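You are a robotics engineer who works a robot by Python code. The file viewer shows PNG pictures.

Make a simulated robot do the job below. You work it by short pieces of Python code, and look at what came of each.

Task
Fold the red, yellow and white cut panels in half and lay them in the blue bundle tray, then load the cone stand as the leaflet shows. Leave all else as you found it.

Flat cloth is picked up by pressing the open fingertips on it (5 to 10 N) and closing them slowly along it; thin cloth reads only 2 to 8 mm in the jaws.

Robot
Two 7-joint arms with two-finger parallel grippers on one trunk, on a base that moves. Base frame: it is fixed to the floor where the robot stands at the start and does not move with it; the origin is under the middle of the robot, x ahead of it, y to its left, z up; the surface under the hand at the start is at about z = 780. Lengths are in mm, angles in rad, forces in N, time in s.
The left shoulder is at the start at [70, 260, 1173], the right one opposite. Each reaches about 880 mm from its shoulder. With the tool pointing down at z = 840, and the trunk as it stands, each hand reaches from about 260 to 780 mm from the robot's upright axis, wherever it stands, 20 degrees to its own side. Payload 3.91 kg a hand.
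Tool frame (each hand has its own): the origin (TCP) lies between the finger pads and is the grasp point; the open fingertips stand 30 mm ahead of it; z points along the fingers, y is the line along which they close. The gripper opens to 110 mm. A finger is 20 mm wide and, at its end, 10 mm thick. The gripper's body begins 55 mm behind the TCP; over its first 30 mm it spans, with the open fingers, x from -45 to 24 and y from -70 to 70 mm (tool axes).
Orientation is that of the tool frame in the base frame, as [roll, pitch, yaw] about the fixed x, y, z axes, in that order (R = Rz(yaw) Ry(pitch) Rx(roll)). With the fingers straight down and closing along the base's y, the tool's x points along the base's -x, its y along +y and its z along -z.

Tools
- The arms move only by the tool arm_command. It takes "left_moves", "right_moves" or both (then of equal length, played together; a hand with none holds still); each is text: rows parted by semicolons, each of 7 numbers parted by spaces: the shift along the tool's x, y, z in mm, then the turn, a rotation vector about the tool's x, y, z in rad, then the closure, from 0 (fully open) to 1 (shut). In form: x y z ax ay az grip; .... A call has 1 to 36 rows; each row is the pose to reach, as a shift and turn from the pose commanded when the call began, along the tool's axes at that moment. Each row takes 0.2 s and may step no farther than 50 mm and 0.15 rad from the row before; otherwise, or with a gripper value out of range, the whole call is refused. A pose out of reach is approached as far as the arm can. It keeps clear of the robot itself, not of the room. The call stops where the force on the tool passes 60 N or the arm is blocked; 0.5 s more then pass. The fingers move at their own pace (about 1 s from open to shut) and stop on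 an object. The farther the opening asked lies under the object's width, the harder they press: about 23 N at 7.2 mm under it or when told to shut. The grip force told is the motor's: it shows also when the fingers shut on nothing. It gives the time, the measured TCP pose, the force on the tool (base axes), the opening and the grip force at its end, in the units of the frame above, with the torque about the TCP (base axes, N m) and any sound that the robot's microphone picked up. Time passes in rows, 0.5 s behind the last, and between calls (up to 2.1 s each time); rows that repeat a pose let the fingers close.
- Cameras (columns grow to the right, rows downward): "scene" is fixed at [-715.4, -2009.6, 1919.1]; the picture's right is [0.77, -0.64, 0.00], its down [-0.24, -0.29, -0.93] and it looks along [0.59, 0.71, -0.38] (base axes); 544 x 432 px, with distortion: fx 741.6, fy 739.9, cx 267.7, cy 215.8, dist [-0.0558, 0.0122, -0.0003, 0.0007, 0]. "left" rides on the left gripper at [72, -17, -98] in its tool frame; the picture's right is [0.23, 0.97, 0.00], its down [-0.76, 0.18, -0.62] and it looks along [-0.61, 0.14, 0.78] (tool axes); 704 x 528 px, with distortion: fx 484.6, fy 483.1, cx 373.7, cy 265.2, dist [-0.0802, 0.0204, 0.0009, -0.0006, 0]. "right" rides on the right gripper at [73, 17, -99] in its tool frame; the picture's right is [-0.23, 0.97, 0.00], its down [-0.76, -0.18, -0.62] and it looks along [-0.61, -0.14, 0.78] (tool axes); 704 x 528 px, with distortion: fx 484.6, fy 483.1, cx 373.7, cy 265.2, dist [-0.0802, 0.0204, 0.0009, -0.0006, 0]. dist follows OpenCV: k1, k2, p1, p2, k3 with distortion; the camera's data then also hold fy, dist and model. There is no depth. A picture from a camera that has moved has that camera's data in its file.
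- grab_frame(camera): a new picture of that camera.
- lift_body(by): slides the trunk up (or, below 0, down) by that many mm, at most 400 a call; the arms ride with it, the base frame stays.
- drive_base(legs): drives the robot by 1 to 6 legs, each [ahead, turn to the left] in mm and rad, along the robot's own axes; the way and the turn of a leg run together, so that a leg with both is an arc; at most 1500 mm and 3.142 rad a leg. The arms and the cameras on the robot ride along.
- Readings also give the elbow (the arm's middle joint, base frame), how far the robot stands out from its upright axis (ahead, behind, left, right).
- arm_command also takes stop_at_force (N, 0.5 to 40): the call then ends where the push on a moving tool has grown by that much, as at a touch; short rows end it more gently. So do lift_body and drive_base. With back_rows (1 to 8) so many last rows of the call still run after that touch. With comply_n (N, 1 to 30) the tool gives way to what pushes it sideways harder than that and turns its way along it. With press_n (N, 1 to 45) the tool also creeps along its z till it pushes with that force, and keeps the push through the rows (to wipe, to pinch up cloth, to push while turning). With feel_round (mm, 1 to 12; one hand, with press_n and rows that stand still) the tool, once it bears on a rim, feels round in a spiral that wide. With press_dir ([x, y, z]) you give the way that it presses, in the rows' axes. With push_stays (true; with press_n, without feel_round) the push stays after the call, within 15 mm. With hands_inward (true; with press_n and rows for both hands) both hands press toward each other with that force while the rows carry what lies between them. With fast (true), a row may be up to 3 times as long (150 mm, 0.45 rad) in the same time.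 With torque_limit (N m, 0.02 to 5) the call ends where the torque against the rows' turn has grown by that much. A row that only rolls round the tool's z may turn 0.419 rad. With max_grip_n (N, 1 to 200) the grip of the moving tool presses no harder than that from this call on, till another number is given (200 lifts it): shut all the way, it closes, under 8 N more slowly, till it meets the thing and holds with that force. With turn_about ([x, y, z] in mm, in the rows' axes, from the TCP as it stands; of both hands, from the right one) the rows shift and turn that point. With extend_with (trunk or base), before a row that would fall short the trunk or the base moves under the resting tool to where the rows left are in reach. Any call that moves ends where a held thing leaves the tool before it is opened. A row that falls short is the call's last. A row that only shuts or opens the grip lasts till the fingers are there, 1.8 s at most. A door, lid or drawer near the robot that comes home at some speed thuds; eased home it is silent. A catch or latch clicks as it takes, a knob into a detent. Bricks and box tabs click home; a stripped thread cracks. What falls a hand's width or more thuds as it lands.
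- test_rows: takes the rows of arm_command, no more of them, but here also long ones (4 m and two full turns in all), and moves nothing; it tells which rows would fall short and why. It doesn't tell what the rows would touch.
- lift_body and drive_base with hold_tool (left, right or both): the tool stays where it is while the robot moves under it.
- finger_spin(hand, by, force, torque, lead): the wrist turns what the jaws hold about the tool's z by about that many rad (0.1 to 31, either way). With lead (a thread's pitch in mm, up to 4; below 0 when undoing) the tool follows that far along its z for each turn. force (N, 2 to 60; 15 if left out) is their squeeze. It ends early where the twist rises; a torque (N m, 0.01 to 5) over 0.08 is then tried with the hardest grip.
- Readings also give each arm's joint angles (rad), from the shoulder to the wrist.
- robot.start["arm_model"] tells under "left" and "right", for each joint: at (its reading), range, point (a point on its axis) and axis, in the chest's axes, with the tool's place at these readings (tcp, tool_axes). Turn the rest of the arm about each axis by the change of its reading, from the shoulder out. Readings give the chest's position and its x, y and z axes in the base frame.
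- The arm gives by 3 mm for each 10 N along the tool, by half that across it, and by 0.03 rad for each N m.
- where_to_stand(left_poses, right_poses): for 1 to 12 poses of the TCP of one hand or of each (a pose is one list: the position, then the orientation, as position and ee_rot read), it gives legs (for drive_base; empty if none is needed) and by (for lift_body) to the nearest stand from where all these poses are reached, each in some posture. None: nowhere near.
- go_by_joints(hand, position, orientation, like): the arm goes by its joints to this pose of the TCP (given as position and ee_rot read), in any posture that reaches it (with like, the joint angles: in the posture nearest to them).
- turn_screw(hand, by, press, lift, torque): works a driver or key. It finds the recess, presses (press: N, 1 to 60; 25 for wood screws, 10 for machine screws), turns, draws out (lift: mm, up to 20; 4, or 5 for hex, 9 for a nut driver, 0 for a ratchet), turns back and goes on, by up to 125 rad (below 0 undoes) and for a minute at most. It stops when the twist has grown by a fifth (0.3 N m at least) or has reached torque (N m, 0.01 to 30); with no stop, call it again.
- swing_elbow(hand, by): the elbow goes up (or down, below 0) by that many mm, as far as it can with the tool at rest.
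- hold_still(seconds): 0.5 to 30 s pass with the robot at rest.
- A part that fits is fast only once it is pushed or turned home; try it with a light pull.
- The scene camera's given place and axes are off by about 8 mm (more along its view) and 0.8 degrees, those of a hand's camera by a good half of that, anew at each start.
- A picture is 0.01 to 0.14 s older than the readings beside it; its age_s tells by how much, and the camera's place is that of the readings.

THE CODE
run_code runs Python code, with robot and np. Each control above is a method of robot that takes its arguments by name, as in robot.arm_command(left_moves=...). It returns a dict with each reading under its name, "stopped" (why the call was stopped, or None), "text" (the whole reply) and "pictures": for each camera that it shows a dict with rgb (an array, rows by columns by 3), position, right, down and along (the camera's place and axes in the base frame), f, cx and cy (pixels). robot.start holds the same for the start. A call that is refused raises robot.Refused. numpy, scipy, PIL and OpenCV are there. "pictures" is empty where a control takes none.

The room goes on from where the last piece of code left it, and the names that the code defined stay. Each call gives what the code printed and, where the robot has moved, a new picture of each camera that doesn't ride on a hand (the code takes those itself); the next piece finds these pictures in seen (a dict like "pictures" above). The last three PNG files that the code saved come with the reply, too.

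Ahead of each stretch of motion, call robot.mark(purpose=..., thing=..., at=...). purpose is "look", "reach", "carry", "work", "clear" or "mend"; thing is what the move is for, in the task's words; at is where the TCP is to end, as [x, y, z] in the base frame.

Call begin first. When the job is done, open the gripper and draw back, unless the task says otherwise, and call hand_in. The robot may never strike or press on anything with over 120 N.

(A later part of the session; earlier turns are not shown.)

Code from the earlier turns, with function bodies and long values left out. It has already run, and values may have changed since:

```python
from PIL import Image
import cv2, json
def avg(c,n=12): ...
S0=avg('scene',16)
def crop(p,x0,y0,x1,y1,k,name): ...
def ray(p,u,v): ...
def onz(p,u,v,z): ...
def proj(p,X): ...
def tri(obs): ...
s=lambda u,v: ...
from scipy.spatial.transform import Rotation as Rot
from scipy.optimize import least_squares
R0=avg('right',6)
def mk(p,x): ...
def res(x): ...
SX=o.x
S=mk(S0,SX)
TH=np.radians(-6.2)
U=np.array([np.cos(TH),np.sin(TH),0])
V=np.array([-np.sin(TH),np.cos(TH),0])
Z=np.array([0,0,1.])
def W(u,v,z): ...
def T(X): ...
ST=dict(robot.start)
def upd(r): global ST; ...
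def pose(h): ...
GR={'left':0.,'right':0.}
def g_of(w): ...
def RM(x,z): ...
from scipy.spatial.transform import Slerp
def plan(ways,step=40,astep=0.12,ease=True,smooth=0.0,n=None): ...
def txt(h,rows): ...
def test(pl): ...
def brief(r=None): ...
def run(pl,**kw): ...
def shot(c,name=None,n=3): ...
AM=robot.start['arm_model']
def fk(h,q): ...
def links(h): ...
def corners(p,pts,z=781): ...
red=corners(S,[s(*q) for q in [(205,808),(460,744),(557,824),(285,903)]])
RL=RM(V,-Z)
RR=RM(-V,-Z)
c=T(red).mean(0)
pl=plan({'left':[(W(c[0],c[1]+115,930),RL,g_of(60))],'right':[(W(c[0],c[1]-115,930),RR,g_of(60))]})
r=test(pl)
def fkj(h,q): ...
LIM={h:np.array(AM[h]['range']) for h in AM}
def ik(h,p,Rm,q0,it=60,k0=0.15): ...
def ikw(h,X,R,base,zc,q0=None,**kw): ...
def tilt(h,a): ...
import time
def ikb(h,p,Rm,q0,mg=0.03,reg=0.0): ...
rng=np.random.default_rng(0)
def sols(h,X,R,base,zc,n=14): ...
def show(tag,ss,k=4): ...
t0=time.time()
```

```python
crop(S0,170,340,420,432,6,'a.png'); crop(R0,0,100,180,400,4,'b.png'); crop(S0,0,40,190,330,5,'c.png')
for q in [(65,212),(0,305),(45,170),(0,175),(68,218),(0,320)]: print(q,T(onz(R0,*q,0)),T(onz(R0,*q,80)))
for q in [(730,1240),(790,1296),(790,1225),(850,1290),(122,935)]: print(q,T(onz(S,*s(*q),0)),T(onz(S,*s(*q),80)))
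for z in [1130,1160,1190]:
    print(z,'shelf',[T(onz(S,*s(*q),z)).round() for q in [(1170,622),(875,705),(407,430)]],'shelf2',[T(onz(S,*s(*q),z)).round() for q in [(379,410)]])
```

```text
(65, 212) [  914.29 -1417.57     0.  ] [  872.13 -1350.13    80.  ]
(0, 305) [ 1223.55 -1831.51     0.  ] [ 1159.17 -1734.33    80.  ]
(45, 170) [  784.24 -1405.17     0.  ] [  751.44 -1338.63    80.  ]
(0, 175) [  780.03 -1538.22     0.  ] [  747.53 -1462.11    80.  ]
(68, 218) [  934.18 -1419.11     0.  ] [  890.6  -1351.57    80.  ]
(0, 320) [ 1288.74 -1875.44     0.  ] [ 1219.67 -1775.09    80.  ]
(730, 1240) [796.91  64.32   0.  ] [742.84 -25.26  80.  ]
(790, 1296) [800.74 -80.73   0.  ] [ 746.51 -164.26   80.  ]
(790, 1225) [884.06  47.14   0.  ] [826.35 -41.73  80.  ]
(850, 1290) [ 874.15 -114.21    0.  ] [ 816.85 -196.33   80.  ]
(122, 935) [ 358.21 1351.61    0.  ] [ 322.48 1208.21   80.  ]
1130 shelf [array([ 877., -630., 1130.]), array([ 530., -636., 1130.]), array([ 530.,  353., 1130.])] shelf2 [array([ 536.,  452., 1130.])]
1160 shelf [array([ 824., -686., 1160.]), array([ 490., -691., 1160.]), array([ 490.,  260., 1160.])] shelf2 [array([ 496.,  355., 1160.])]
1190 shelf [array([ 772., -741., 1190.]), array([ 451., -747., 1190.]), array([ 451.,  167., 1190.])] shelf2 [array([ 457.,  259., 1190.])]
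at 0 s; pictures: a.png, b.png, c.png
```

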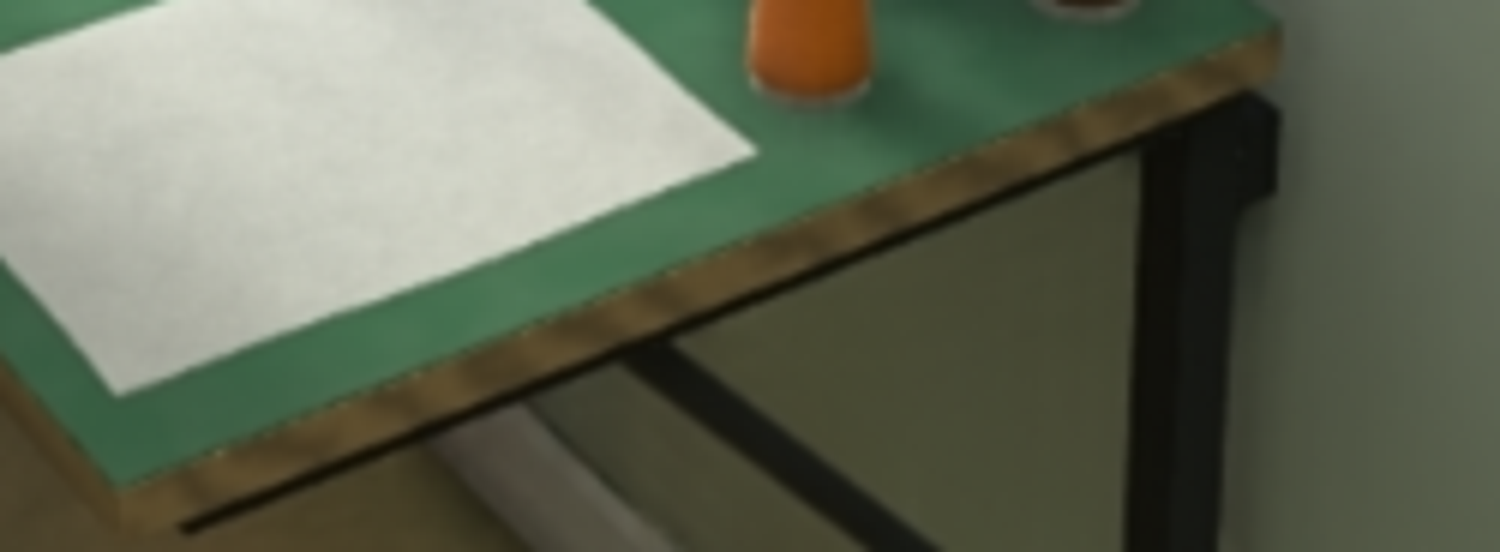

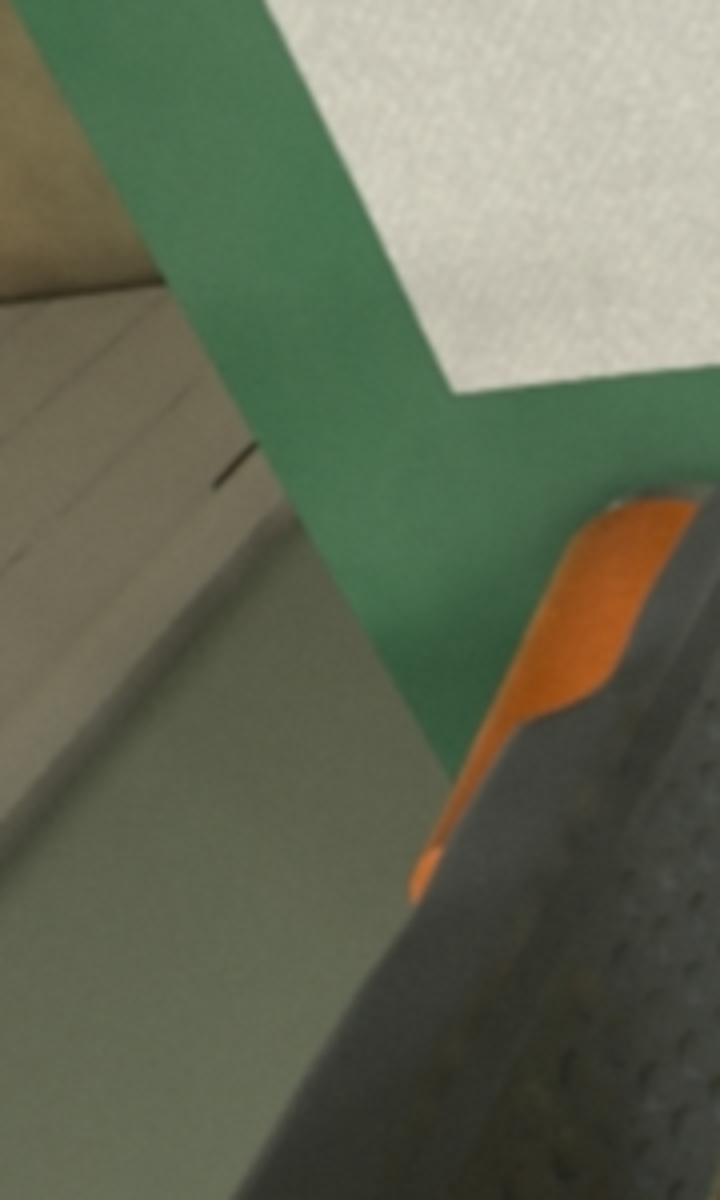

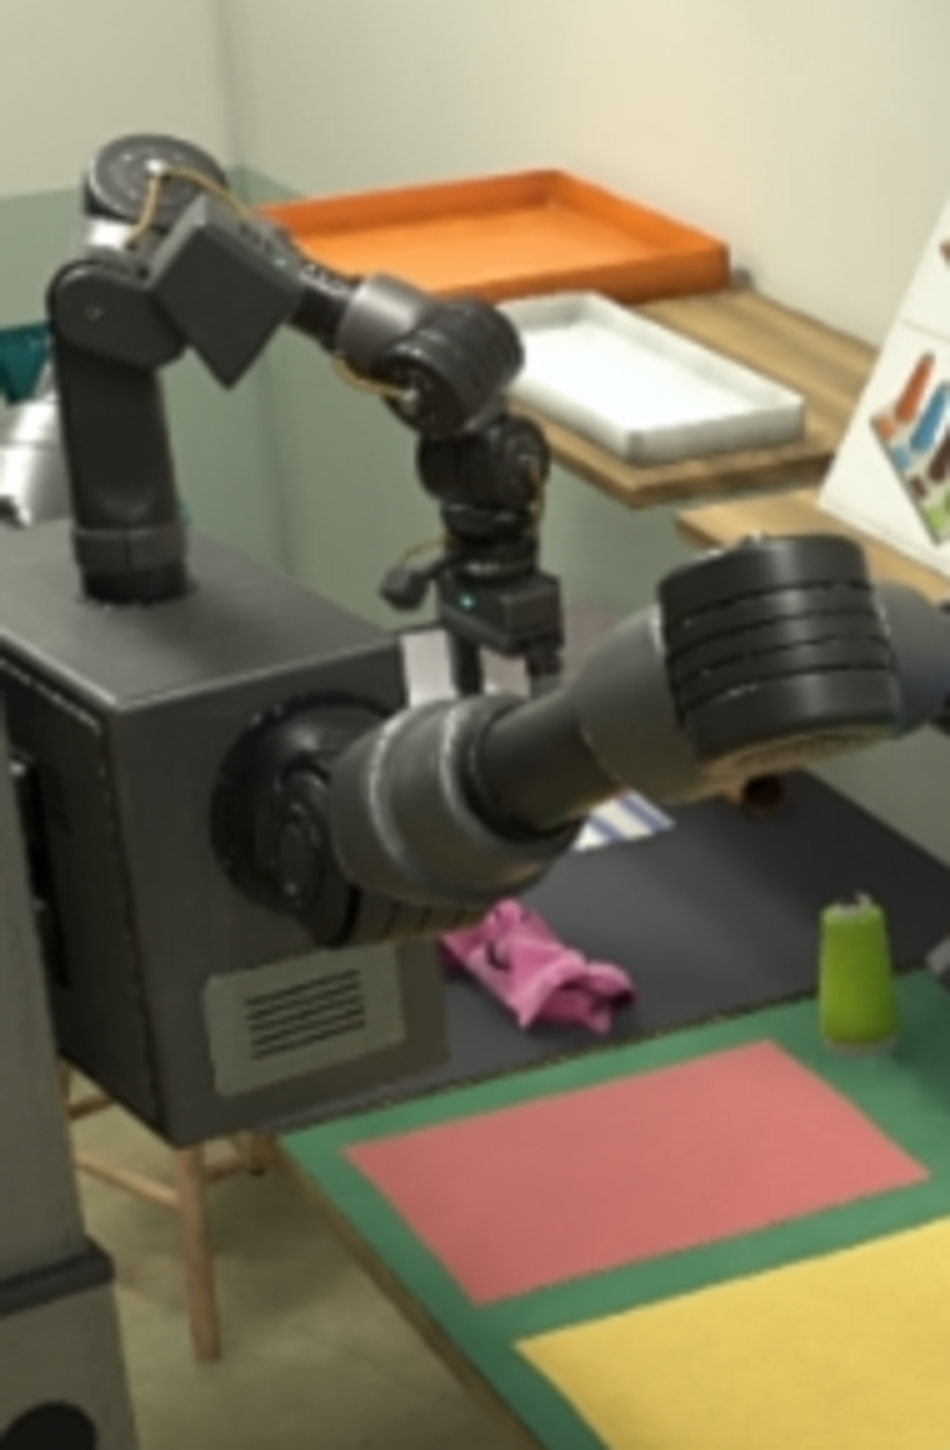

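```python
BOX={'shelf':((465,-730,1155),(800,1400,1182)),'tray':((470,-705,1180),(785,-295,1222)),'leaflet':((545,-200,1180),(800,200,1520)),'wall':((795,-2000,0),(900,2000,2500))}
def bd(P_,b):
    lo,hi=np.array(b[0]),np.array(b[1]); return np.linalg.norm(np.maximum(np.maximum(lo-P_,P_-hi),0),axis=-1)
def clear(pts):
    best=(1e9,None)
    for (i,j,r0,r1) in[(2,3,55,62),(3,4,62,48),(4,5,48,45),(5,6,45,42)]:
        a=np.linspace(0,1,8)[:,None]; Q=pts[i]*(1-a)+pts[j]*a; rr=r0*(1-a[:,0])+r1*a[:,0]
        for n,b in BOX.items():
            d=(bd(Q,b)-rr).min()
            if d<best[0]: best=(round(float(d)),n,i)
    return best
def study(tag,h,X,R,base,zc,n=25):
    ss=[a for a in sols(h,X,R,base,zc,n) if a[0][1]<1.4 and a[0][0]>0.3 and a[0][2]<-0.8]
    if not ss: print(tag,h,'none');return
    b=max(ss,key=lambda a:a[1]); print(tag,h,len(ss),'best',b[0],round(b[1],2),'elb',b[2][3].round(),clear(b[2]),'worst',min(clear(a[2]) for a in ss)); return b
for base in[(0,0,0),(-70,4,0)]:
  for z in[810,950,1100,1250,1380]:
    for h,dv,R in[('left',108,RL),('right',-108,RR)]:
        study((base,z),h,W(338,57+dv,z),R,base,1400)
```

```text
((0, 0, 0), 810) left 8 best [ 1.12  0.21 -2.21  1.62 -0.85 -0.48  1.28] 0.35 elb [ 363.  354. 1219.] (41, 'shelf', 3) worst (35, 'shelf', 3)
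((0, 0, 0), 810) right 3 best [ 0.7   0.25 -1.51  1.55 -1.31 -0.83  1.26] 0.15 elb [ 345. -289. 1115.] (63, 'shelf', 3) worst (63, 'shelf', 3)
((0, 0, 0), 950) left 6 best [ 1.41  0.23 -2.14  2.04 -1.08 -0.41  1.65] 0.38 elb [ 400.  366. 1323.] (52, 'shelf', 3) worst (47, 'shelf', 4)
((0, 0, 0), 950) right 9 best [ 1.46  0.04 -2.24  2.05 -1.   -0.39  2.03] 0.32 elb [ 469. -203. 1340.] (14, 'leaflet', 3) worst (-7, 'tray', 2)
((0, 0, 0), 1100) left 2 best [ 1.6   0.29 -1.77  2.34 -1.42 -0.11  1.93] 0.05 elb [ 402.  386. 1406.] (96, 'shelf', 5) worst (96, 'shelf', 5)
((0, 0, 0), 1100) right 3 best [ 1.6   0.15 -1.76  2.35 -1.42 -0.11  2.3 ] 0.05 elb [ 477. -235. 1405.] (15, 'leaflet', 3) worst (15, 'leaflet', 3)
((0, 0, 0), 1250) left 3 best [ 2.01  0.35 -1.62  2.41 -1.32  0.35  1.99] 0.1 elb [ 360.  401. 1555.] (162, 'leaflet', 5) worst (162, 'leaflet', 5)
((0, 0, 0), 1250) right 6 best [ 2.15  0.2  -1.75  2.41 -1.1   0.34  2.34] 0.11 elb [ 419. -261. 1602.] (100, 'leaflet', 3) worst (60, 'leaflet', 2)
((0, 0, 0), 1380) left 6 best [ 2.45  0.39 -1.73  2.25 -1.15  0.74  1.84] 0.27 elb [ 262.  407. 1676.] (164, 'leaflet', 5) worst (164, 'leaflet', 5)
((0, 0, 0), 1380) right 6 best [ 2.49  0.29 -1.71  2.25 -1.04  0.74  2.21] 0.26 elb [ 334. -304. 1692.] (164, 'leaflet', 5) worst (162, 'leaflet', 3)
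((-70, 4, 0), 810) left 5 best [ 0.98  0.26 -1.82  1.36 -1.05 -0.47  0.94] 0.42 elb [ 269.  363. 1186.] (82, 'shelf', 3) worst (82, 'shelf', 3)
((-70, 4, 0), 810) right 7 best [ 0.92  0.21 -1.75  1.38 -1.12 -0.56  1.21] 0.35 elb [ 328. -270. 1169.] (64, 'shelf', 3) worst (64, 'shelf', 3)
((-70, 4, 0), 950) left 6 best [ 1.43  0.25 -2.1   1.82 -1.05 -0.26  1.43] 0.41 elb [ 330.  368. 1334.] (64, 'shelf', 3) worst (53, 'shelf', 4)
((-70, 4, 0), 950) right 2 best [ 1.18  0.24 -1.71  1.8  -1.43 -0.42  1.67] 0.04 elb [ 377. -278. 1253.] (38, 'tray', 3) worst (38, 'tray', 3)
((-70, 4, 0), 1100) left 10 best [ 1.88  0.22 -2.17  2.1  -0.97  0.02  1.68] 0.4 elb [ 325.  360. 1498.] (96, 'shelf', 5) worst (96, 'shelf', 5)
((-70, 4, 0), 1100) right 9 best [ 1.78  0.18 -1.99  2.12 -1.14 -0.02  2.  ] 0.33 elb [ 402. -254. 1465.] (91, 'leaflet', 2) worst (91, 'leaflet', 2)
((-70, 4, 0), 1250) left 4 best [ 2.31  0.24 -2.17  2.16 -0.87  0.4   1.73] 0.36 elb [ 251.  358. 1638.] (162, 'leaflet', 5) worst (162, 'leaflet', 5)
((-70, 4, 0), 1250) right 7 best [ 2.29  0.17 -2.08  2.19 -0.87  0.39  2.07] 0.33 elb [ 323. -262. 1638.] (162, 'leaflet', 5) worst (122, 'leaflet', 3)
((-70, 4, 0), 1380) left 4 best [ 2.66  0.22 -2.26  2.03 -0.75  0.79  1.66] 0.3 elb [ 156.  340. 1723.] (164, 'leaflet', 5) worst (164, 'leaflet', 5)
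((-70, 4, 0), 1380) right 5 best [ 2.58  0.22 -2.06  2.05 -0.88  0.77  1.97] 0.38 elb [ 243. -286. 1711.] (164, 'leaflet', 5) worst (164, 'leaflet', 5)
at 0 s; pictures: none, as the robot has not moved
```

```python
base=(-90,5,TH)
QH={}
for h,dv,R in[('left',135,RL),('right',-135,RR)]:
    b=study('hover',h,W(338,57+dv,970),R,base,1400,40); QH[h]=b[0]
    q0=np.array(ST[h+'_joint angles']); Rb=Rot.from_euler('z',base[2]); o=np.array([base[0],base[1],1400])
    for a in np.linspace(0,1,9):
        pts,Rm,_=fkj(h,q0*(1-a)+b[0]*a); p=T(Rb.apply(pts)+o); print('  ',a,p[3].round(),p[7].round(),Rm[:,2],clear(p))
print(robot.where_to_stand(left_poses=[[*W(338,165,810),*RL.as_euler('xyz')]],right_poses=[[*W(338,-51,810),*RR.as_euler('xyz')]])['text'])
```

```text
hover left 8 best [ 1.62  0.34 -2.36  1.94 -0.82 -0.21  1.5 ] 0.2 elb [ 344.  363. 1397.] (73, 'shelf', 4) worst (63, 'shelf', 4)
   0.0 [ 202.  506. 1579.] [ 363.  353. 1219.] [-0. -0. -1.] (158, 'shelf', 5)
   0.125 [ 104.  574. 1564.] [ 330.  472. 1214.] [ 0.09 -0.03 -1.  ] (180, 'shelf', 5)
   0.25 [  31.  619. 1498.] [ 282.  519. 1157.] [ 0.13 -0.14 -0.98] (186, 'shelf', 5)
   0.375 [   8.  634. 1404.] [ 258.  484. 1074.] [ 0.14 -0.32 -0.94] (185, 'shelf', 5)
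   0.5 [  40.  620. 1314.] [ 262.  387. 1006.] [ 0.09 -0.49 -0.87] (174, 'shelf', 5)
   0.625 [ 117.  580. 1258.] [273. 269. 973.] [-0.02 -0.58 -0.82] (139, 'shelf', 3)
   0.75 [ 212.  519. 1255.] [275. 179. 962.] [-0.14 -0.53 -0.84] (101, 'shelf', 4)
   0.875 [ 295.  445. 1306.] [285. 151. 956.] [-0.16 -0.32 -0.93] (80, 'shelf', 3)
   1.0 [ 344.  363. 1397.] [338. 192. 970.] [ 0. -0. -1.] (73, 'shelf', 4)
hover right 9 best [ 1.46  0.12 -2.06  1.77 -1.1  -0.2   1.63] 0.37 elb [ 355. -284. 1345.] (73, 'shelf', 4) worst (64, 'shelf', 3)
   0.0 [  36. -594. 1581.] [ 258. -533. 1241.] [ 0. -0. -1.] (220, 'tray', 5)
   0.125 [   4. -631. 1496.] [ 239. -537. 1168.] [ 0.04  0.18 -0.98] (207, 'tray', 5)
   0.25 [   7. -644. 1402.] [ 239. -493. 1090.] [ 0.04  0.35 -0.94] (191, 'shelf', 5)
   0.375 [  46. -630. 1318.] [ 255. -411. 1026.] [-0.01  0.48 -0.88] (164, 'shelf', 5)
   0.5 [ 112. -591. 1258.] [ 274. -310.  987.] [-0.09  0.55 -0.83] (124, 'shelf', 4)
   0.625 [ 190. -532. 1232.] [ 286. -212.  970.] [-0.19  0.53 -0.83] (81, 'shelf', 3)
   0.75 [ 266. -458. 1242.] [ 291. -135.  965.] [-0.24  0.42 -0.88] (58, 'shelf', 3)
   0.875 [ 325. -373. 1284.] [303. -91. 963.] [-0.19  0.22 -0.96] (59, 'shelf', 4)
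   1.0 [ 355. -284. 1345.] [338. -78. 970.] [-0.  0. -1.] (73, 'shelf', 4)
legs: []
by: 0.0
at 0 s; pictures: scene
```

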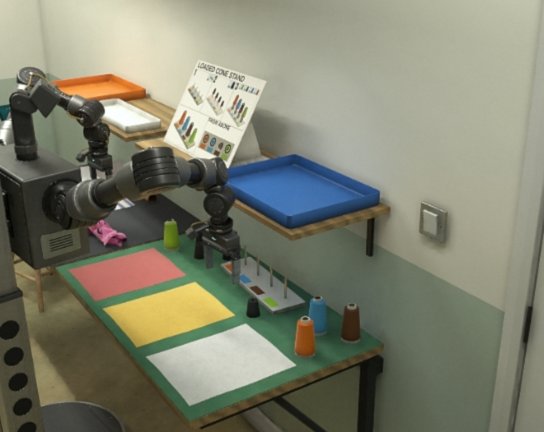

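```python
robot.mark(purpose='reach',thing='red cut panel',at=W(338,165,810).tolist())
r=upd(robot.drive_base(legs=[[-90,float(TH)]])); brief(r)
r=upd(robot.lift_body(by=227)); brief(r)
L1=shot('left','l.png');R1=shot('right','r.png')
```

```text
left uvz [360.7  353.82 993.5 ] F [-0.2, 0.1, 0.1] w 109.9 gf 0.0 elb [ 200.46  506.61 1352.  ] q [-0.81, 2.37, 0.7, 2.09, -1.07, 0.31, 2.73]
right uvz [ 258.34 -533.62 1014.3 ] F [-0.2, -0.1, -0.1] w 109.9 gf 0.2 elb [  38.3  -593.33 1354.  ] q [-0.13, 2.09, -0.01, 2.12, -1.16, 0.35, 2.23]
t 1.5 base [-91.9, 8.0, -0.102] chest [-91.4, 4.2, 1172.9]
left uvz [ 363.37  354.22 1219.  ] F [-0.2, 0.2, -0.3] w 109.9 gf 0.2 elb [ 201.45  506.72 1579.  ] q [-0.81, 2.37, 0.7, 2.09, -1.07, 0.31, 2.73]
right uvz [ 260.5  -533.08 1240.2 ] F [0.3, 0.2, -0.1] w 109.9 gf 0.1 elb [  38.3  -593.33 1581.  ] q [-0.13, 2.09, -0.01, 2.12, -1.15, 0.35, 2.23]
t 4.9 base [-91.6, 8.0, -0.102] chest [-88.7, 4.4, 1399.9]
at 5 s; pictures: scene, l.png, r.png
```

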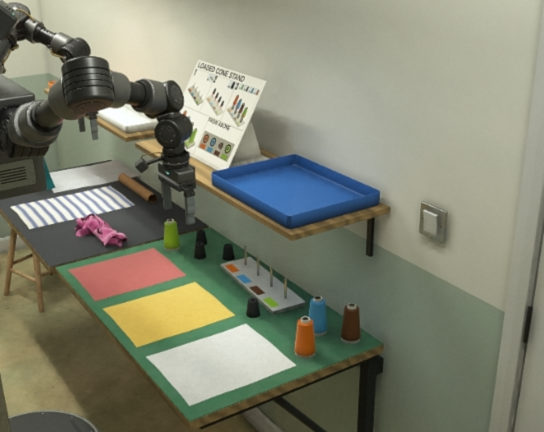

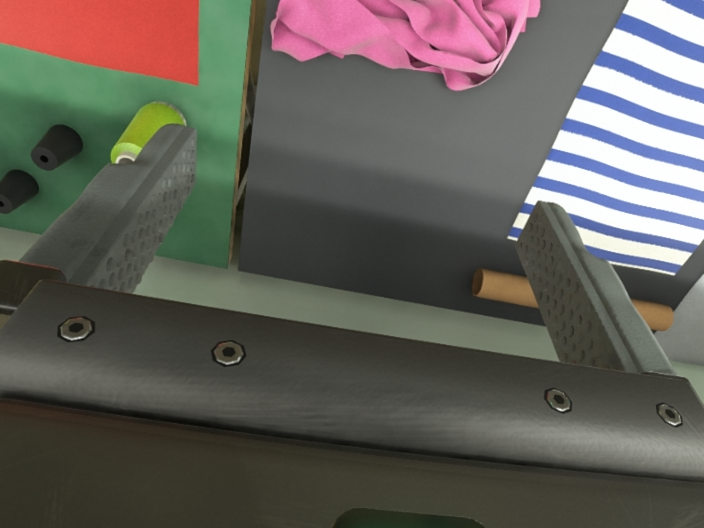

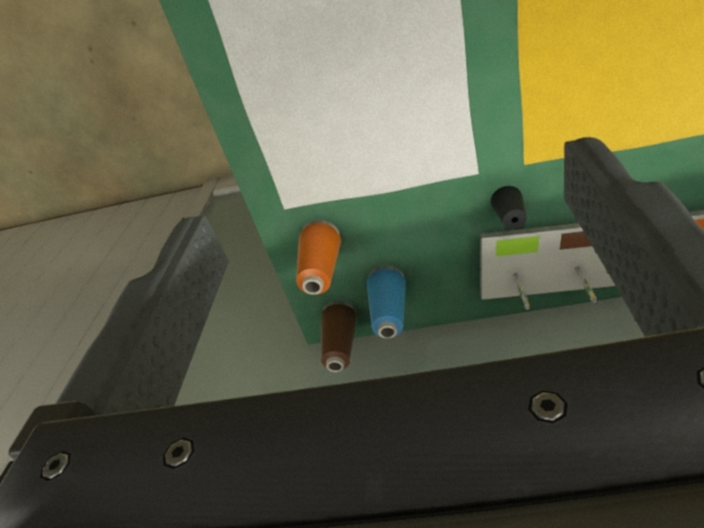

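```python
S1=mk(avg('scene',10),SX)
def gbj(h,X,R,like):
    return upd(robot.go_by_joints(hand=h,position=[float(x) for x in X],orientation=[float(x) for x in R.as_euler('xyz')],like=[float(x) for x in like]))
robot.mark(purpose='reach',thing='red cut panel',at=W(338,165,810).tolist())
r=gbj('left',W(338,57+135,970),RL,[1.5,0.36,-2.15,1.92,-1.0,-0.27,1.48]); brief(r)
r=gbj('right',W(338,57-135,970),RR,QH['right']); brief(r)
L2=shot('left','l.png');R2=shot('right','r.png')
```

```text
Traceback (most recent call last):
  File "code11", line 6, in <module>
    r=gbj('left',W(338,57+135,970),RL,[1.5,0.36,-2.15,1.92,-1.0,-0.27,1.48]); brief(r)
  File "code11", line 4, in gbj
    return upd(robot.go_by_joints(hand=h,position=[float(x) for x in X],orientation=[float(x) for x in R.as_euler('xyz')],like=[float(x) for x in like]))
               ~~~~~~~~~~~~~~~~~~^^^^^^^^^^^^^^^^^^^^^^^^^^^^^^^^^^^^^^^^^^^^^^^^^^^^^^^^^^^^^^^^^^^^^^^^^^^^^^^^^^^^^^^^^^^^^^^^^^^^^^^^^^^^^^^^^^^^^^^
Refused: it found no way there; nothing moved
at 5 s; pictures: scene
```

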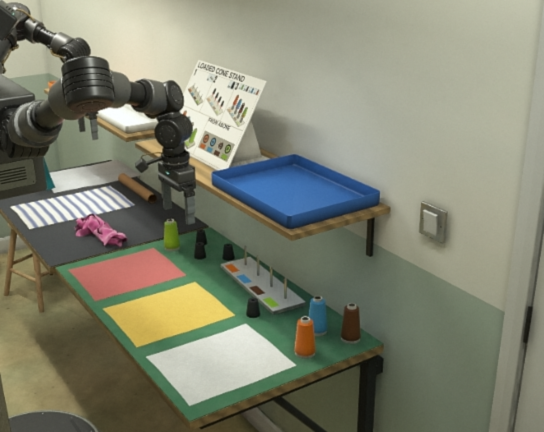

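```python
def curbase(): 
    c=ST['chest position']; return (c[0],c[1],ST['robot x, y, heading'][2]),c[2]
def dev(h,q1):
    q0=np.array(ST[h+'_joint angles']); Pp=np.array([fkj(h,q0*(1-a)+q1*a)[0][-1] for a in np.linspace(0,1,21)])
    a,b=Pp[0],Pp[-1]; t=np.clip((Pp-a)@(b-a)/((b-a)@(b-a)),0,1); d=np.linalg.norm(Pp-(a+t[:,None]*(b-a)),axis=1).max()
    d2=np.linalg.norm(Pp-(a+np.linspace(0,1,21)[:,None]*(b-a)),axis=1).max()
    return round(d),round(d2),round(min(a[2],b[2])-Pp[:,2].min())
b,zc=curbase()
for h,dv,R in[('left',135,RL),('right',-135,RR)]:
  for z in[970,1020]:
    for q,mg,p in sols(h,W(338,57+dv,z),R,b,zc,30): print(h,z,q,round(mg,2),dev(h,q),clear(p))
```

```text
left 970 [ 1.2   0.52 -1.63  1.89 -1.44 -0.38  1.34] 0.03 (252, 271, 18) (62, 'shelf', 4)
left 970 [ 1.2   0.52 -1.63  1.89 -1.43 -0.38  1.34] 0.03 (252, 271, 18) (63, 'shelf', 4)
left 970 [ 1.2   0.52 -1.64  1.89 -1.43 -0.38  1.34] 0.04 (251, 271, 18) (63, 'shelf', 4)
left 970 [ 1.21  0.52 -1.65  1.89 -1.42 -0.38  1.35] 0.05 (251, 270, 18) (63, 'shelf', 4)
left 970 [ 1.22  0.52 -1.67  1.89 -1.41 -0.37  1.35] 0.06 (250, 269, 18) (63, 'shelf', 3)
left 970 [ 1.28  0.51 -1.77  1.9  -1.32 -0.35  1.36] 0.14 (245, 263, 17) (65, 'shelf', 4)
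left 970 [ 1.31  0.51 -1.81  1.9  -1.3  -0.34  1.37] 0.17 (243, 261, 16) (66, 'shelf', 4)
left 1020 [ 1.36  0.53 -1.7   2.   -1.44 -0.27  1.47] 0.03 (229, 254, 25) (83, 'shelf', 5)
left 1020 [ 1.36  0.53 -1.7   2.   -1.43 -0.27  1.47] 0.03 (229, 254, 25) (83, 'shelf', 5)
left 1020 [ 1.36  0.52 -1.7   2.   -1.43 -0.26  1.47] 0.04 (229, 253, 25) (83, 'shelf', 5)
left 1020 [ 1.36  0.52 -1.71  2.   -1.42 -0.26  1.47] 0.04 (229, 253, 25) (83, 'shelf', 5)
left 1020 [ 1.36  0.52 -1.71  2.   -1.42 -0.26  1.47] 0.04 (229, 253, 25) (83, 'shelf', 5)
left 1020 [ 1.47  0.5  -1.88  2.02 -1.29 -0.23  1.49] 0.18 (222, 245, 22) (83, 'shelf', 5)
left 1020 [ 1.58  0.47 -2.05  2.03 -1.14 -0.2   1.51] 0.33 (213, 235, 19) (83, 'shelf', 5)
left 1020 [ 1.72  0.37 -2.3   2.04 -0.9  -0.16  1.55] 0.27 (201, 220, 16) (83, 'shelf', 5)
right 970 [ 1.24  0.2  -1.69  1.73 -1.44 -0.35  1.53] 0.03 (147, 148, 20) (64, 'shelf', 3)
right 970 [ 1.24  0.2  -1.7   1.73 -1.43 -0.35  1.53] 0.03 (147, 148, 20) (64, 'shelf', 3)
right 970 [ 1.24  0.2  -1.7   1.73 -1.43 -0.35  1.54] 0.04 (146, 148, 19) (64, 'shelf', 4)
right 970 [ 1.34  0.18 -1.86  1.75 -1.29 -0.28  1.57] 0.18 (137, 138, 13) (69, 'shelf', 4)
right 970 [ 1.51  0.1  -2.14  1.79 -1.02 -0.18  1.66] 0.43 (122, 123, 6) (75, 'shelf', 4)
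right 970 [ 1.55  0.07 -2.21  1.8  -0.95 -0.15  1.69] 0.36 (118, 121, 5) (76, 'shelf', 4)
right 1020 [ 1.38  0.2  -1.73  1.85 -1.44 -0.23  1.65] 0.03 (136, 137, 26) (83, 'shelf', 5)
right 1020 [ 1.38  0.2  -1.73  1.85 -1.44 -0.23  1.65] 0.03 (136, 137, 26) (83, 'shelf', 5)
right 1020 [ 1.38  0.2  -1.73  1.85 -1.43 -0.23  1.65] 0.03 (136, 137, 26) (83, 'shelf', 5)
right 1020 [ 1.38  0.2  -1.73  1.85 -1.43 -0.23  1.65] 0.03 (136, 137, 26) (83, 'shelf', 5)
right 1020 [ 1.38  0.2  -1.73  1.85 -1.43 -0.23  1.65] 0.03 (136, 136, 26) (83, 'shelf', 5)
right 1020 [ 1.38  0.2  -1.73  1.85 -1.43 -0.23  1.65] 0.04 (136, 136, 25) (83, 'shelf', 5)
right 1020 [ 1.39  0.2  -1.74  1.85 -1.42 -0.23  1.66] 0.04 (135, 136, 25) (83, 'shelf', 5)
right 1020 [ 1.4   0.2  -1.76  1.85 -1.4  -0.22  1.66] 0.06 (134, 135, 24) (83, 'shelf', 5)
right 1020 [ 1.4   0.2  -1.76  1.85 -1.4  -0.22  1.66] 0.07 (134, 134, 24) (83, 'shelf', 5)
right 1020 [ 1.54  0.15 -1.98  1.88 -1.19 -0.15  1.71] 0.28 (122, 122, 13) (83, 'shelf', 5)
at 5 s; pictures: none, as the robot has not moved
```

```python
Rb=Rot.from_euler('z',b[2]); o=np.array([b[0],b[1],zc])
for (u,v,z) in[(338,192,1080),(300,192,1050),(300,240,1050),(280,260,1050),(338,260,1080),(300,240,1120),(300,300,1100),(338,192,1150)]:
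    for q3 in[-1.9,-2.3]:
        q,e,pts=ikb('left',Rb.inv().apply(W(u,v,z)-o),(Rb.inv()*RL).as_matrix(),np.array([1.7,.45,q3,2.1,-1.1,-.1,1.6]))
        print((u,v,z),q,round(e,1),dev('left',q))
```

```text
(338, 192, 1080) [ 1.72  0.48 -2.02  2.12 -1.18 -0.08  1.59] 0.0 (191, 221, 30)
(338, 192, 1080) [ 1.79  0.44 -2.13  2.13 -1.07 -0.07  1.61] 0.0 (186, 216, 28)
(300, 192, 1050) [ 1.63  0.48 -2.02  2.22 -1.19 -0.21  1.68] 0.0 (201, 219, 19)
(300, 192, 1050) [ 1.73  0.42 -2.18  2.22 -1.04 -0.2   1.69] 0.0 (193, 211, 15)
(300, 240, 1050) [ 1.63  0.62 -2.04  2.24 -1.19 -0.22  1.55] 0.0 (206, 214, 20)
(300, 240, 1050) [ 1.75  0.56 -2.23  2.24 -1.03 -0.21  1.56] 0.0 (198, 207, 19)
(280, 260, 1050) [ 1.63  0.69 -2.05  2.31 -1.2  -0.26  1.56] 0.0 (206, 209, 19)
(280, 260, 1050) [ 1.73  0.64 -2.23  2.31 -1.06 -0.26  1.56] 0.0 (198, 202, 19)
(338, 260, 1080) [ 1.73  0.67 -2.05  2.15 -1.19 -0.09  1.42] 0.0 (201, 215, 30)
(338, 260, 1080) [ 1.78  0.65 -2.12  2.15 -1.12 -0.08  1.43] 0.0 (199, 212, 30)
(300, 240, 1120) [ 1.85  0.63 -2.05  2.34 -1.19 -0.05  1.64] 0.0 (182, 198, 33)
(300, 240, 1120) [ 1.86  0.62 -2.07  2.34 -1.17 -0.05  1.64] 0.0 (181, 197, 33)
(300, 300, 1100) [ 1.81  0.81 -2.09  2.31 -1.21 -0.1   1.43] 0.0 (199, 200, 30)
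(300, 300, 1100) [ 1.8   0.81 -2.07  2.31 -1.22 -0.1   1.43] 0.0 (199, 200, 30)
(338, 192, 1150) [ 1.92  0.48 -2.02  2.2  -1.17  0.09  1.66] 0.0 (170, 206, 47)
(338, 192, 1150) [ 1.9   0.49 -1.99  2.2  -1.2   0.09  1.65] 0.0 (171, 208, 48)
at 5 s; pictures: none, as the robot has not moved
```

```python
ok=False
for (u,v,z),like in[((338,192,1080),[1.82,0.42,-2.18,2.13,-1.03,-0.07,1.62]),((330,192,1130),[1.95,0.42,-2.18,2.2,-1.03,0.05,1.66]),((300,220,1130),[1.95,0.52,-2.18,2.33,-1.05,0.0,1.66])]:
    try:
        r=gbj('left',W(u,v,z),RL,like); brief(r); ok=True; break
    except robot.Refused as e: print((u,v,z),e)
if ok:
    r=gbj('right',W(338,-78,1060),RR,[1.7,0.13,-2.05,1.95,-1.1,-0.05,1.78]); brief(r)
    L2=shot('left','l.png');R2=shot('right','r.png')
```

```text
(338, 192, 1080) it found no way there; nothing moved
(330, 192, 1130) it found no way there; nothing moved
(300, 220, 1130) it found no way there; nothing moved
at 5 s; pictures: scene
```

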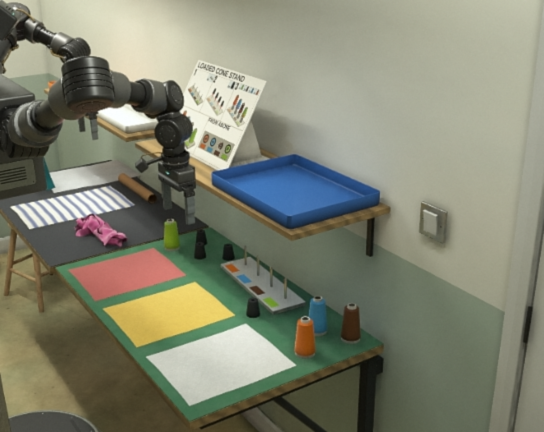

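```python
robot.mark(purpose='reach',thing='red cut panel',at=W(338,-51,810).tolist())
try:
    r=gbj('right',W(338,-78,1000),RR,[1.55,0.12,-2.08,1.84,-1.08,-0.16,1.7]); brief(r)
    R2=shot('right','r.png')
except robot.Refused as e: print(e)
```

```text
left uvz [ 363.25  354.4  1219.5 ] F [0.2, 0.3, -0.1] w 109.9 gf 0.1 elb [ 201.45  506.72 1579.  ] q [-0.81, 2.37, 0.7, 2.09, -1.07, 0.31, 2.73]
right uvz [338.44 -77.4  999.4 ] F [0.0, 0.0, -0.2] w 109.9 gf 0.1 elb [ 359.97 -285.79 1371.  ] q [1.53, 0.13, -2.04, 1.84, -1.12, -0.16, 1.68]
t 9.3 base [-91.6, 8.0, -0.102] chest [-88.8, 4.7, 1399.6]
at 9 s; pictures: scene, r.png
```

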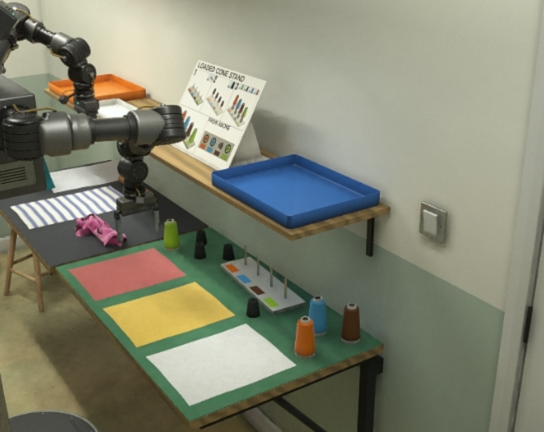

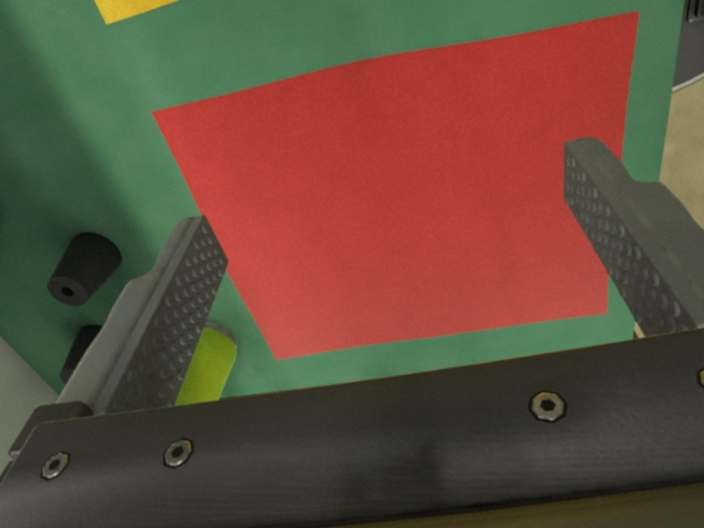

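```python
print(T(corners(R2,[(152,113),(639,12),(608,314),(277,360)])),T(corners(R2,[(370,59)])))
def dev2(h,q1):
    q0=np.array(ST[h+'_joint angles']); F=[fkj(h,q0*(1-a)+q1*a) for a in np.linspace(0,1,21)]
    return dev(h,q1)+(round(np.degrees(max(np.arccos(min(1,-f[1][2,2])) for f in F))),)
out=[]
for u in[260,300,338,380]:
  for v in[130,192,260,330]:
    for z in[1000,1060,1120,1200]:
        for q3 in[-2.2,-2.6]:
            q,e,pts=ikb('left',Rb.inv().apply(W(u,v,z)-o),(Rb.inv()*RL).as_matrix(),np.array([2.0,.35,q3,2.1,-0.8,-.1,1.6]),mg=0.1)
            if e<1: out.append((dev2('left',q),(u,v,z),q))
for a in sorted(out,key=lambda a:a[0][1])[:25]: print(a)
print([a for a in out if a[1][:2]==(338,192)])
```

```text
[[495.81 -69.04 781.  ]
 [175.96 -61.08 781.  ]
 [179.5  201.29 781.  ]
 [500.53 191.72 781.  ]] [[342.91 -68.23 781.  ]]
((154, 167, 58, 44), (300, 260, 1200), array([ 2.34,  0.54, -2.47,  2.38, -0.83,  0.17,  1.6 ]))
((158, 172, 57, 41), (300, 260, 1200), array([ 2.27,  0.6 , -2.34,  2.38, -0.95,  0.17,  1.61]))
((145, 174, 51, 47), (300, 192, 1200), array([ 2.23,  0.4 , -2.25,  2.36, -0.89,  0.18,  1.8 ]))
((172, 174, 65, 35), (300, 330, 1200), array([ 2.35,  0.78, -2.47,  2.35, -1.01,  0.19,  1.37]))
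((146, 176, 51, 46), (300, 192, 1200), array([ 2.21,  0.42, -2.21,  2.36, -0.93,  0.18,  1.8 ]))
((177, 178, 62, 33), (300, 330, 1200), array([ 2.29,  0.83, -2.34,  2.35, -1.11,  0.19,  1.38]))
((172, 180, 33, 39), (300, 260, 1120), array([ 2.09,  0.53, -2.47,  2.34, -0.83, -0.06,  1.58]))
((136, 181, 47, 51), (300, 130, 1200), array([ 2.2 ,  0.24, -2.16,  2.3 , -0.88,  0.21,  1.93]))
((180, 182, 74, 37), (338, 330, 1200), array([ 2.32,  0.73, -2.47,  2.21, -0.99,  0.23,  1.29]))
((138, 183, 48, 50), (300, 130, 1200), array([ 2.17,  0.26, -2.11,  2.3 , -0.93,  0.21,  1.93]))
((163, 183, 66, 41), (338, 260, 1200), array([ 2.23,  0.59, -2.32,  2.24, -0.98,  0.22,  1.51]))
((184, 185, 19, 34), (260, 260, 1060), array([ 1.88,  0.53, -2.47,  2.39, -0.85, -0.3 ,  1.62]))
((164, 185, 66, 40), (338, 260, 1200), array([ 2.22,  0.6 , -2.29,  2.24, -1.01,  0.22,  1.51]))
((151, 186, 18, 46), (260, 130, 1120), array([ 1.95,  0.19, -2.16,  2.39, -0.95, -0.08,  2.05]))
((151, 186, 17, 47), (260, 130, 1120), array([ 1.96,  0.19, -2.17,  2.39, -0.94, -0.08,  2.05]))
((176, 186, 11, 42), (260, 192, 1060), array([ 1.87,  0.28, -2.42,  2.37, -0.8 , -0.28,  1.84]))
((185, 186, 41, 31), (300, 330, 1120), array([ 2.1 ,  0.78, -2.47,  2.31, -0.96, -0.04,  1.34]))
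((151, 186, 61, 46), (338, 192, 1200), array([ 2.19,  0.41, -2.24,  2.22, -0.94,  0.23,  1.68]))
((152, 187, 61, 46), (338, 192, 1200), array([ 2.19,  0.42, -2.23,  2.22, -0.95,  0.23,  1.68]))
((184, 187, 71, 34), (338, 330, 1200), array([ 2.25,  0.79, -2.34,  2.21, -1.1 ,  0.23,  1.29]))
((179, 189, 34, 34), (300, 260, 1120), array([ 1.99,  0.62, -2.28,  2.34, -1.01, -0.05,  1.58]))
((174, 189, 40, 40), (338, 260, 1120), array([ 2.08,  0.51, -2.47,  2.2 , -0.82,  0.03,  1.49]))
((188, 190, 24, 26), (260, 330, 1060), array([ 1.9 ,  0.81, -2.47,  2.36, -0.93, -0.27,  1.35]))
((165, 190, 27, 41), (300, 192, 1120), array([ 1.97,  0.4 , -2.24,  2.32, -0.96, -0.04,  1.77]))
((165, 190, 27, 41), (300, 192, 1120), array([ 1.97,  0.4 , -2.24,  2.32, -0.96, -0.04,  1.77]))
[((211, 227, 15, 34), (338, 192, 1000), array([ 1.64,  0.39, -2.25,  2.  , -0.94, -0.19,  1.51])), ((199, 214, 16, 40), (338, 192, 1000), array([ 1.75,  0.29, -2.47,  2.01, -0.73, -0.16,  1.56])), ((188, 214, 21, 38), (338, 192, 1060), array([ 1.8 ,  0.4 , -2.25,  2.11, -0.96, -0.09,  1.6 ])), ((179, 203, 19, 43), (338, 192, 1060), array([ 1.9 ,  0.31, -2.42,  2.11, -0.77, -0.07,  1.62])), ((168, 201, 34, 41), (338, 192, 1120), array([ 1.97,  0.4 , -2.25,  2.18, -0.95,  0.03,  1.65])), ((163, 194, 32, 44), (338, 192, 1120), array([ 2.03,  0.35, -2.35,  2.18, -0.84,  0.04,  1.66])), ((151, 186, 61, 46), (338, 192, 1200), array([ 2.19,  0.41, -2.24,  2.22, -0.94,  0.23,  1.68])), ((152, 187, 61, 46), (338, 192, 1200), array([ 2.19,  0.42, -2.23,  2.22, -0.95,  0.23,  1.68]))]
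at 9 s; pictures: none, as the robot has not moved
```

```python
robot.mark(purpose='reach',thing='red cut panel',at=W(338,170,810).tolist())
for (u,v,z),like in[((300,260,1120),[2.09,0.53,-2.47,2.34,-0.83,-0.06,1.58]),((270,260,1060),[1.88,0.53,-2.47,2.37,-0.85,-0.27,1.6]),((300,260,1200),[2.34,0.54,-2.47,2.38,-0.83,0.17,1.6]),((300,330,1200),[2.35,0.78,-2.47,2.35,-1.01,0.19,1.37])]:
    try:
        r=gbj('left',W(u,v,z),RL,like); brief(r); break
    except robot.Refused as e: print((u,v,z),e)
```

```text
(300, 260, 1120) it found no way there; nothing moved
left uvz [ 270.98  260.19 1059.5 ] F [0.1, 0.1, 0.0] w 109.9 gf 0.0 elb [ 298.83  452.92 1458.  ] q [1.82, 0.61, -2.33, 2.36, -0.98, -0.26, 1.6]
right uvz [ 338.17  -77.73 1000.  ] F [-0.1, 0.1, 0.0] w 109.9 gf 0.0 elb [ 359.97 -285.79 1371.  ] q [1.53, 0.13, -2.04, 1.84, -1.12, -0.16, 1.68]
t 14.9 base [-91.6, 8.0, -0.102] chest [-88.8, 4.8, 1399.8]
at 15 s; pictures: scene
```

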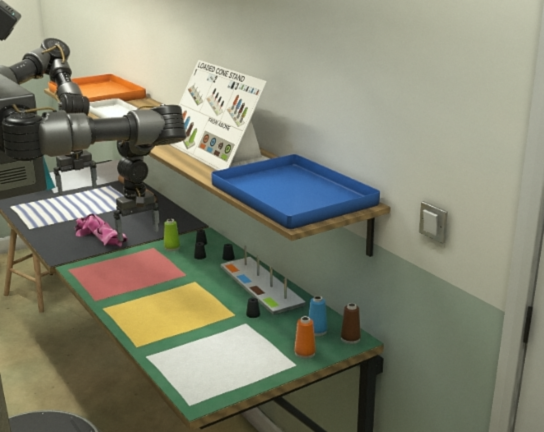

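```python
L2=shot('left','l.png',5); R2=shot('right',None,5)
S2=mk(avg('scene',10),SX); crop(S2,150,200,390,370,6,'b.png')
def sub(p,pt,w=5):
    g=cv2.cvtColor(p['rgb'],cv2.COLOR_RGB2LAB)
    best=None
    x,y=int(pt[0]),int(pt[1]); 
    ch=max(range(3),key=lambda k:g[max(y-6,0):y+7,max(x-6,0):x+7,k].std())
    c=cv2.cornerSubPix(g[...,ch].astype(np.float32),np.array([[pt]],np.float32),(w,w),(-1,-1),(3,40,0.01)); return tuple(float(a) for a in c.ravel())
print([sub(R2,q) for q in [(152,113),(639,12),(608,314),(277,360),(106,24)]])
```

```text
[(151.2027130126953, 111.93692779541016), (637.8942260742188, 10.867668151855469), (606.4366455078125, 312.6562805175781), (275.76873779296875, 359.1689147949219), (106.08802032470703, 24.849905014038086)]
at 15 s; pictures: l.png, b.png
```

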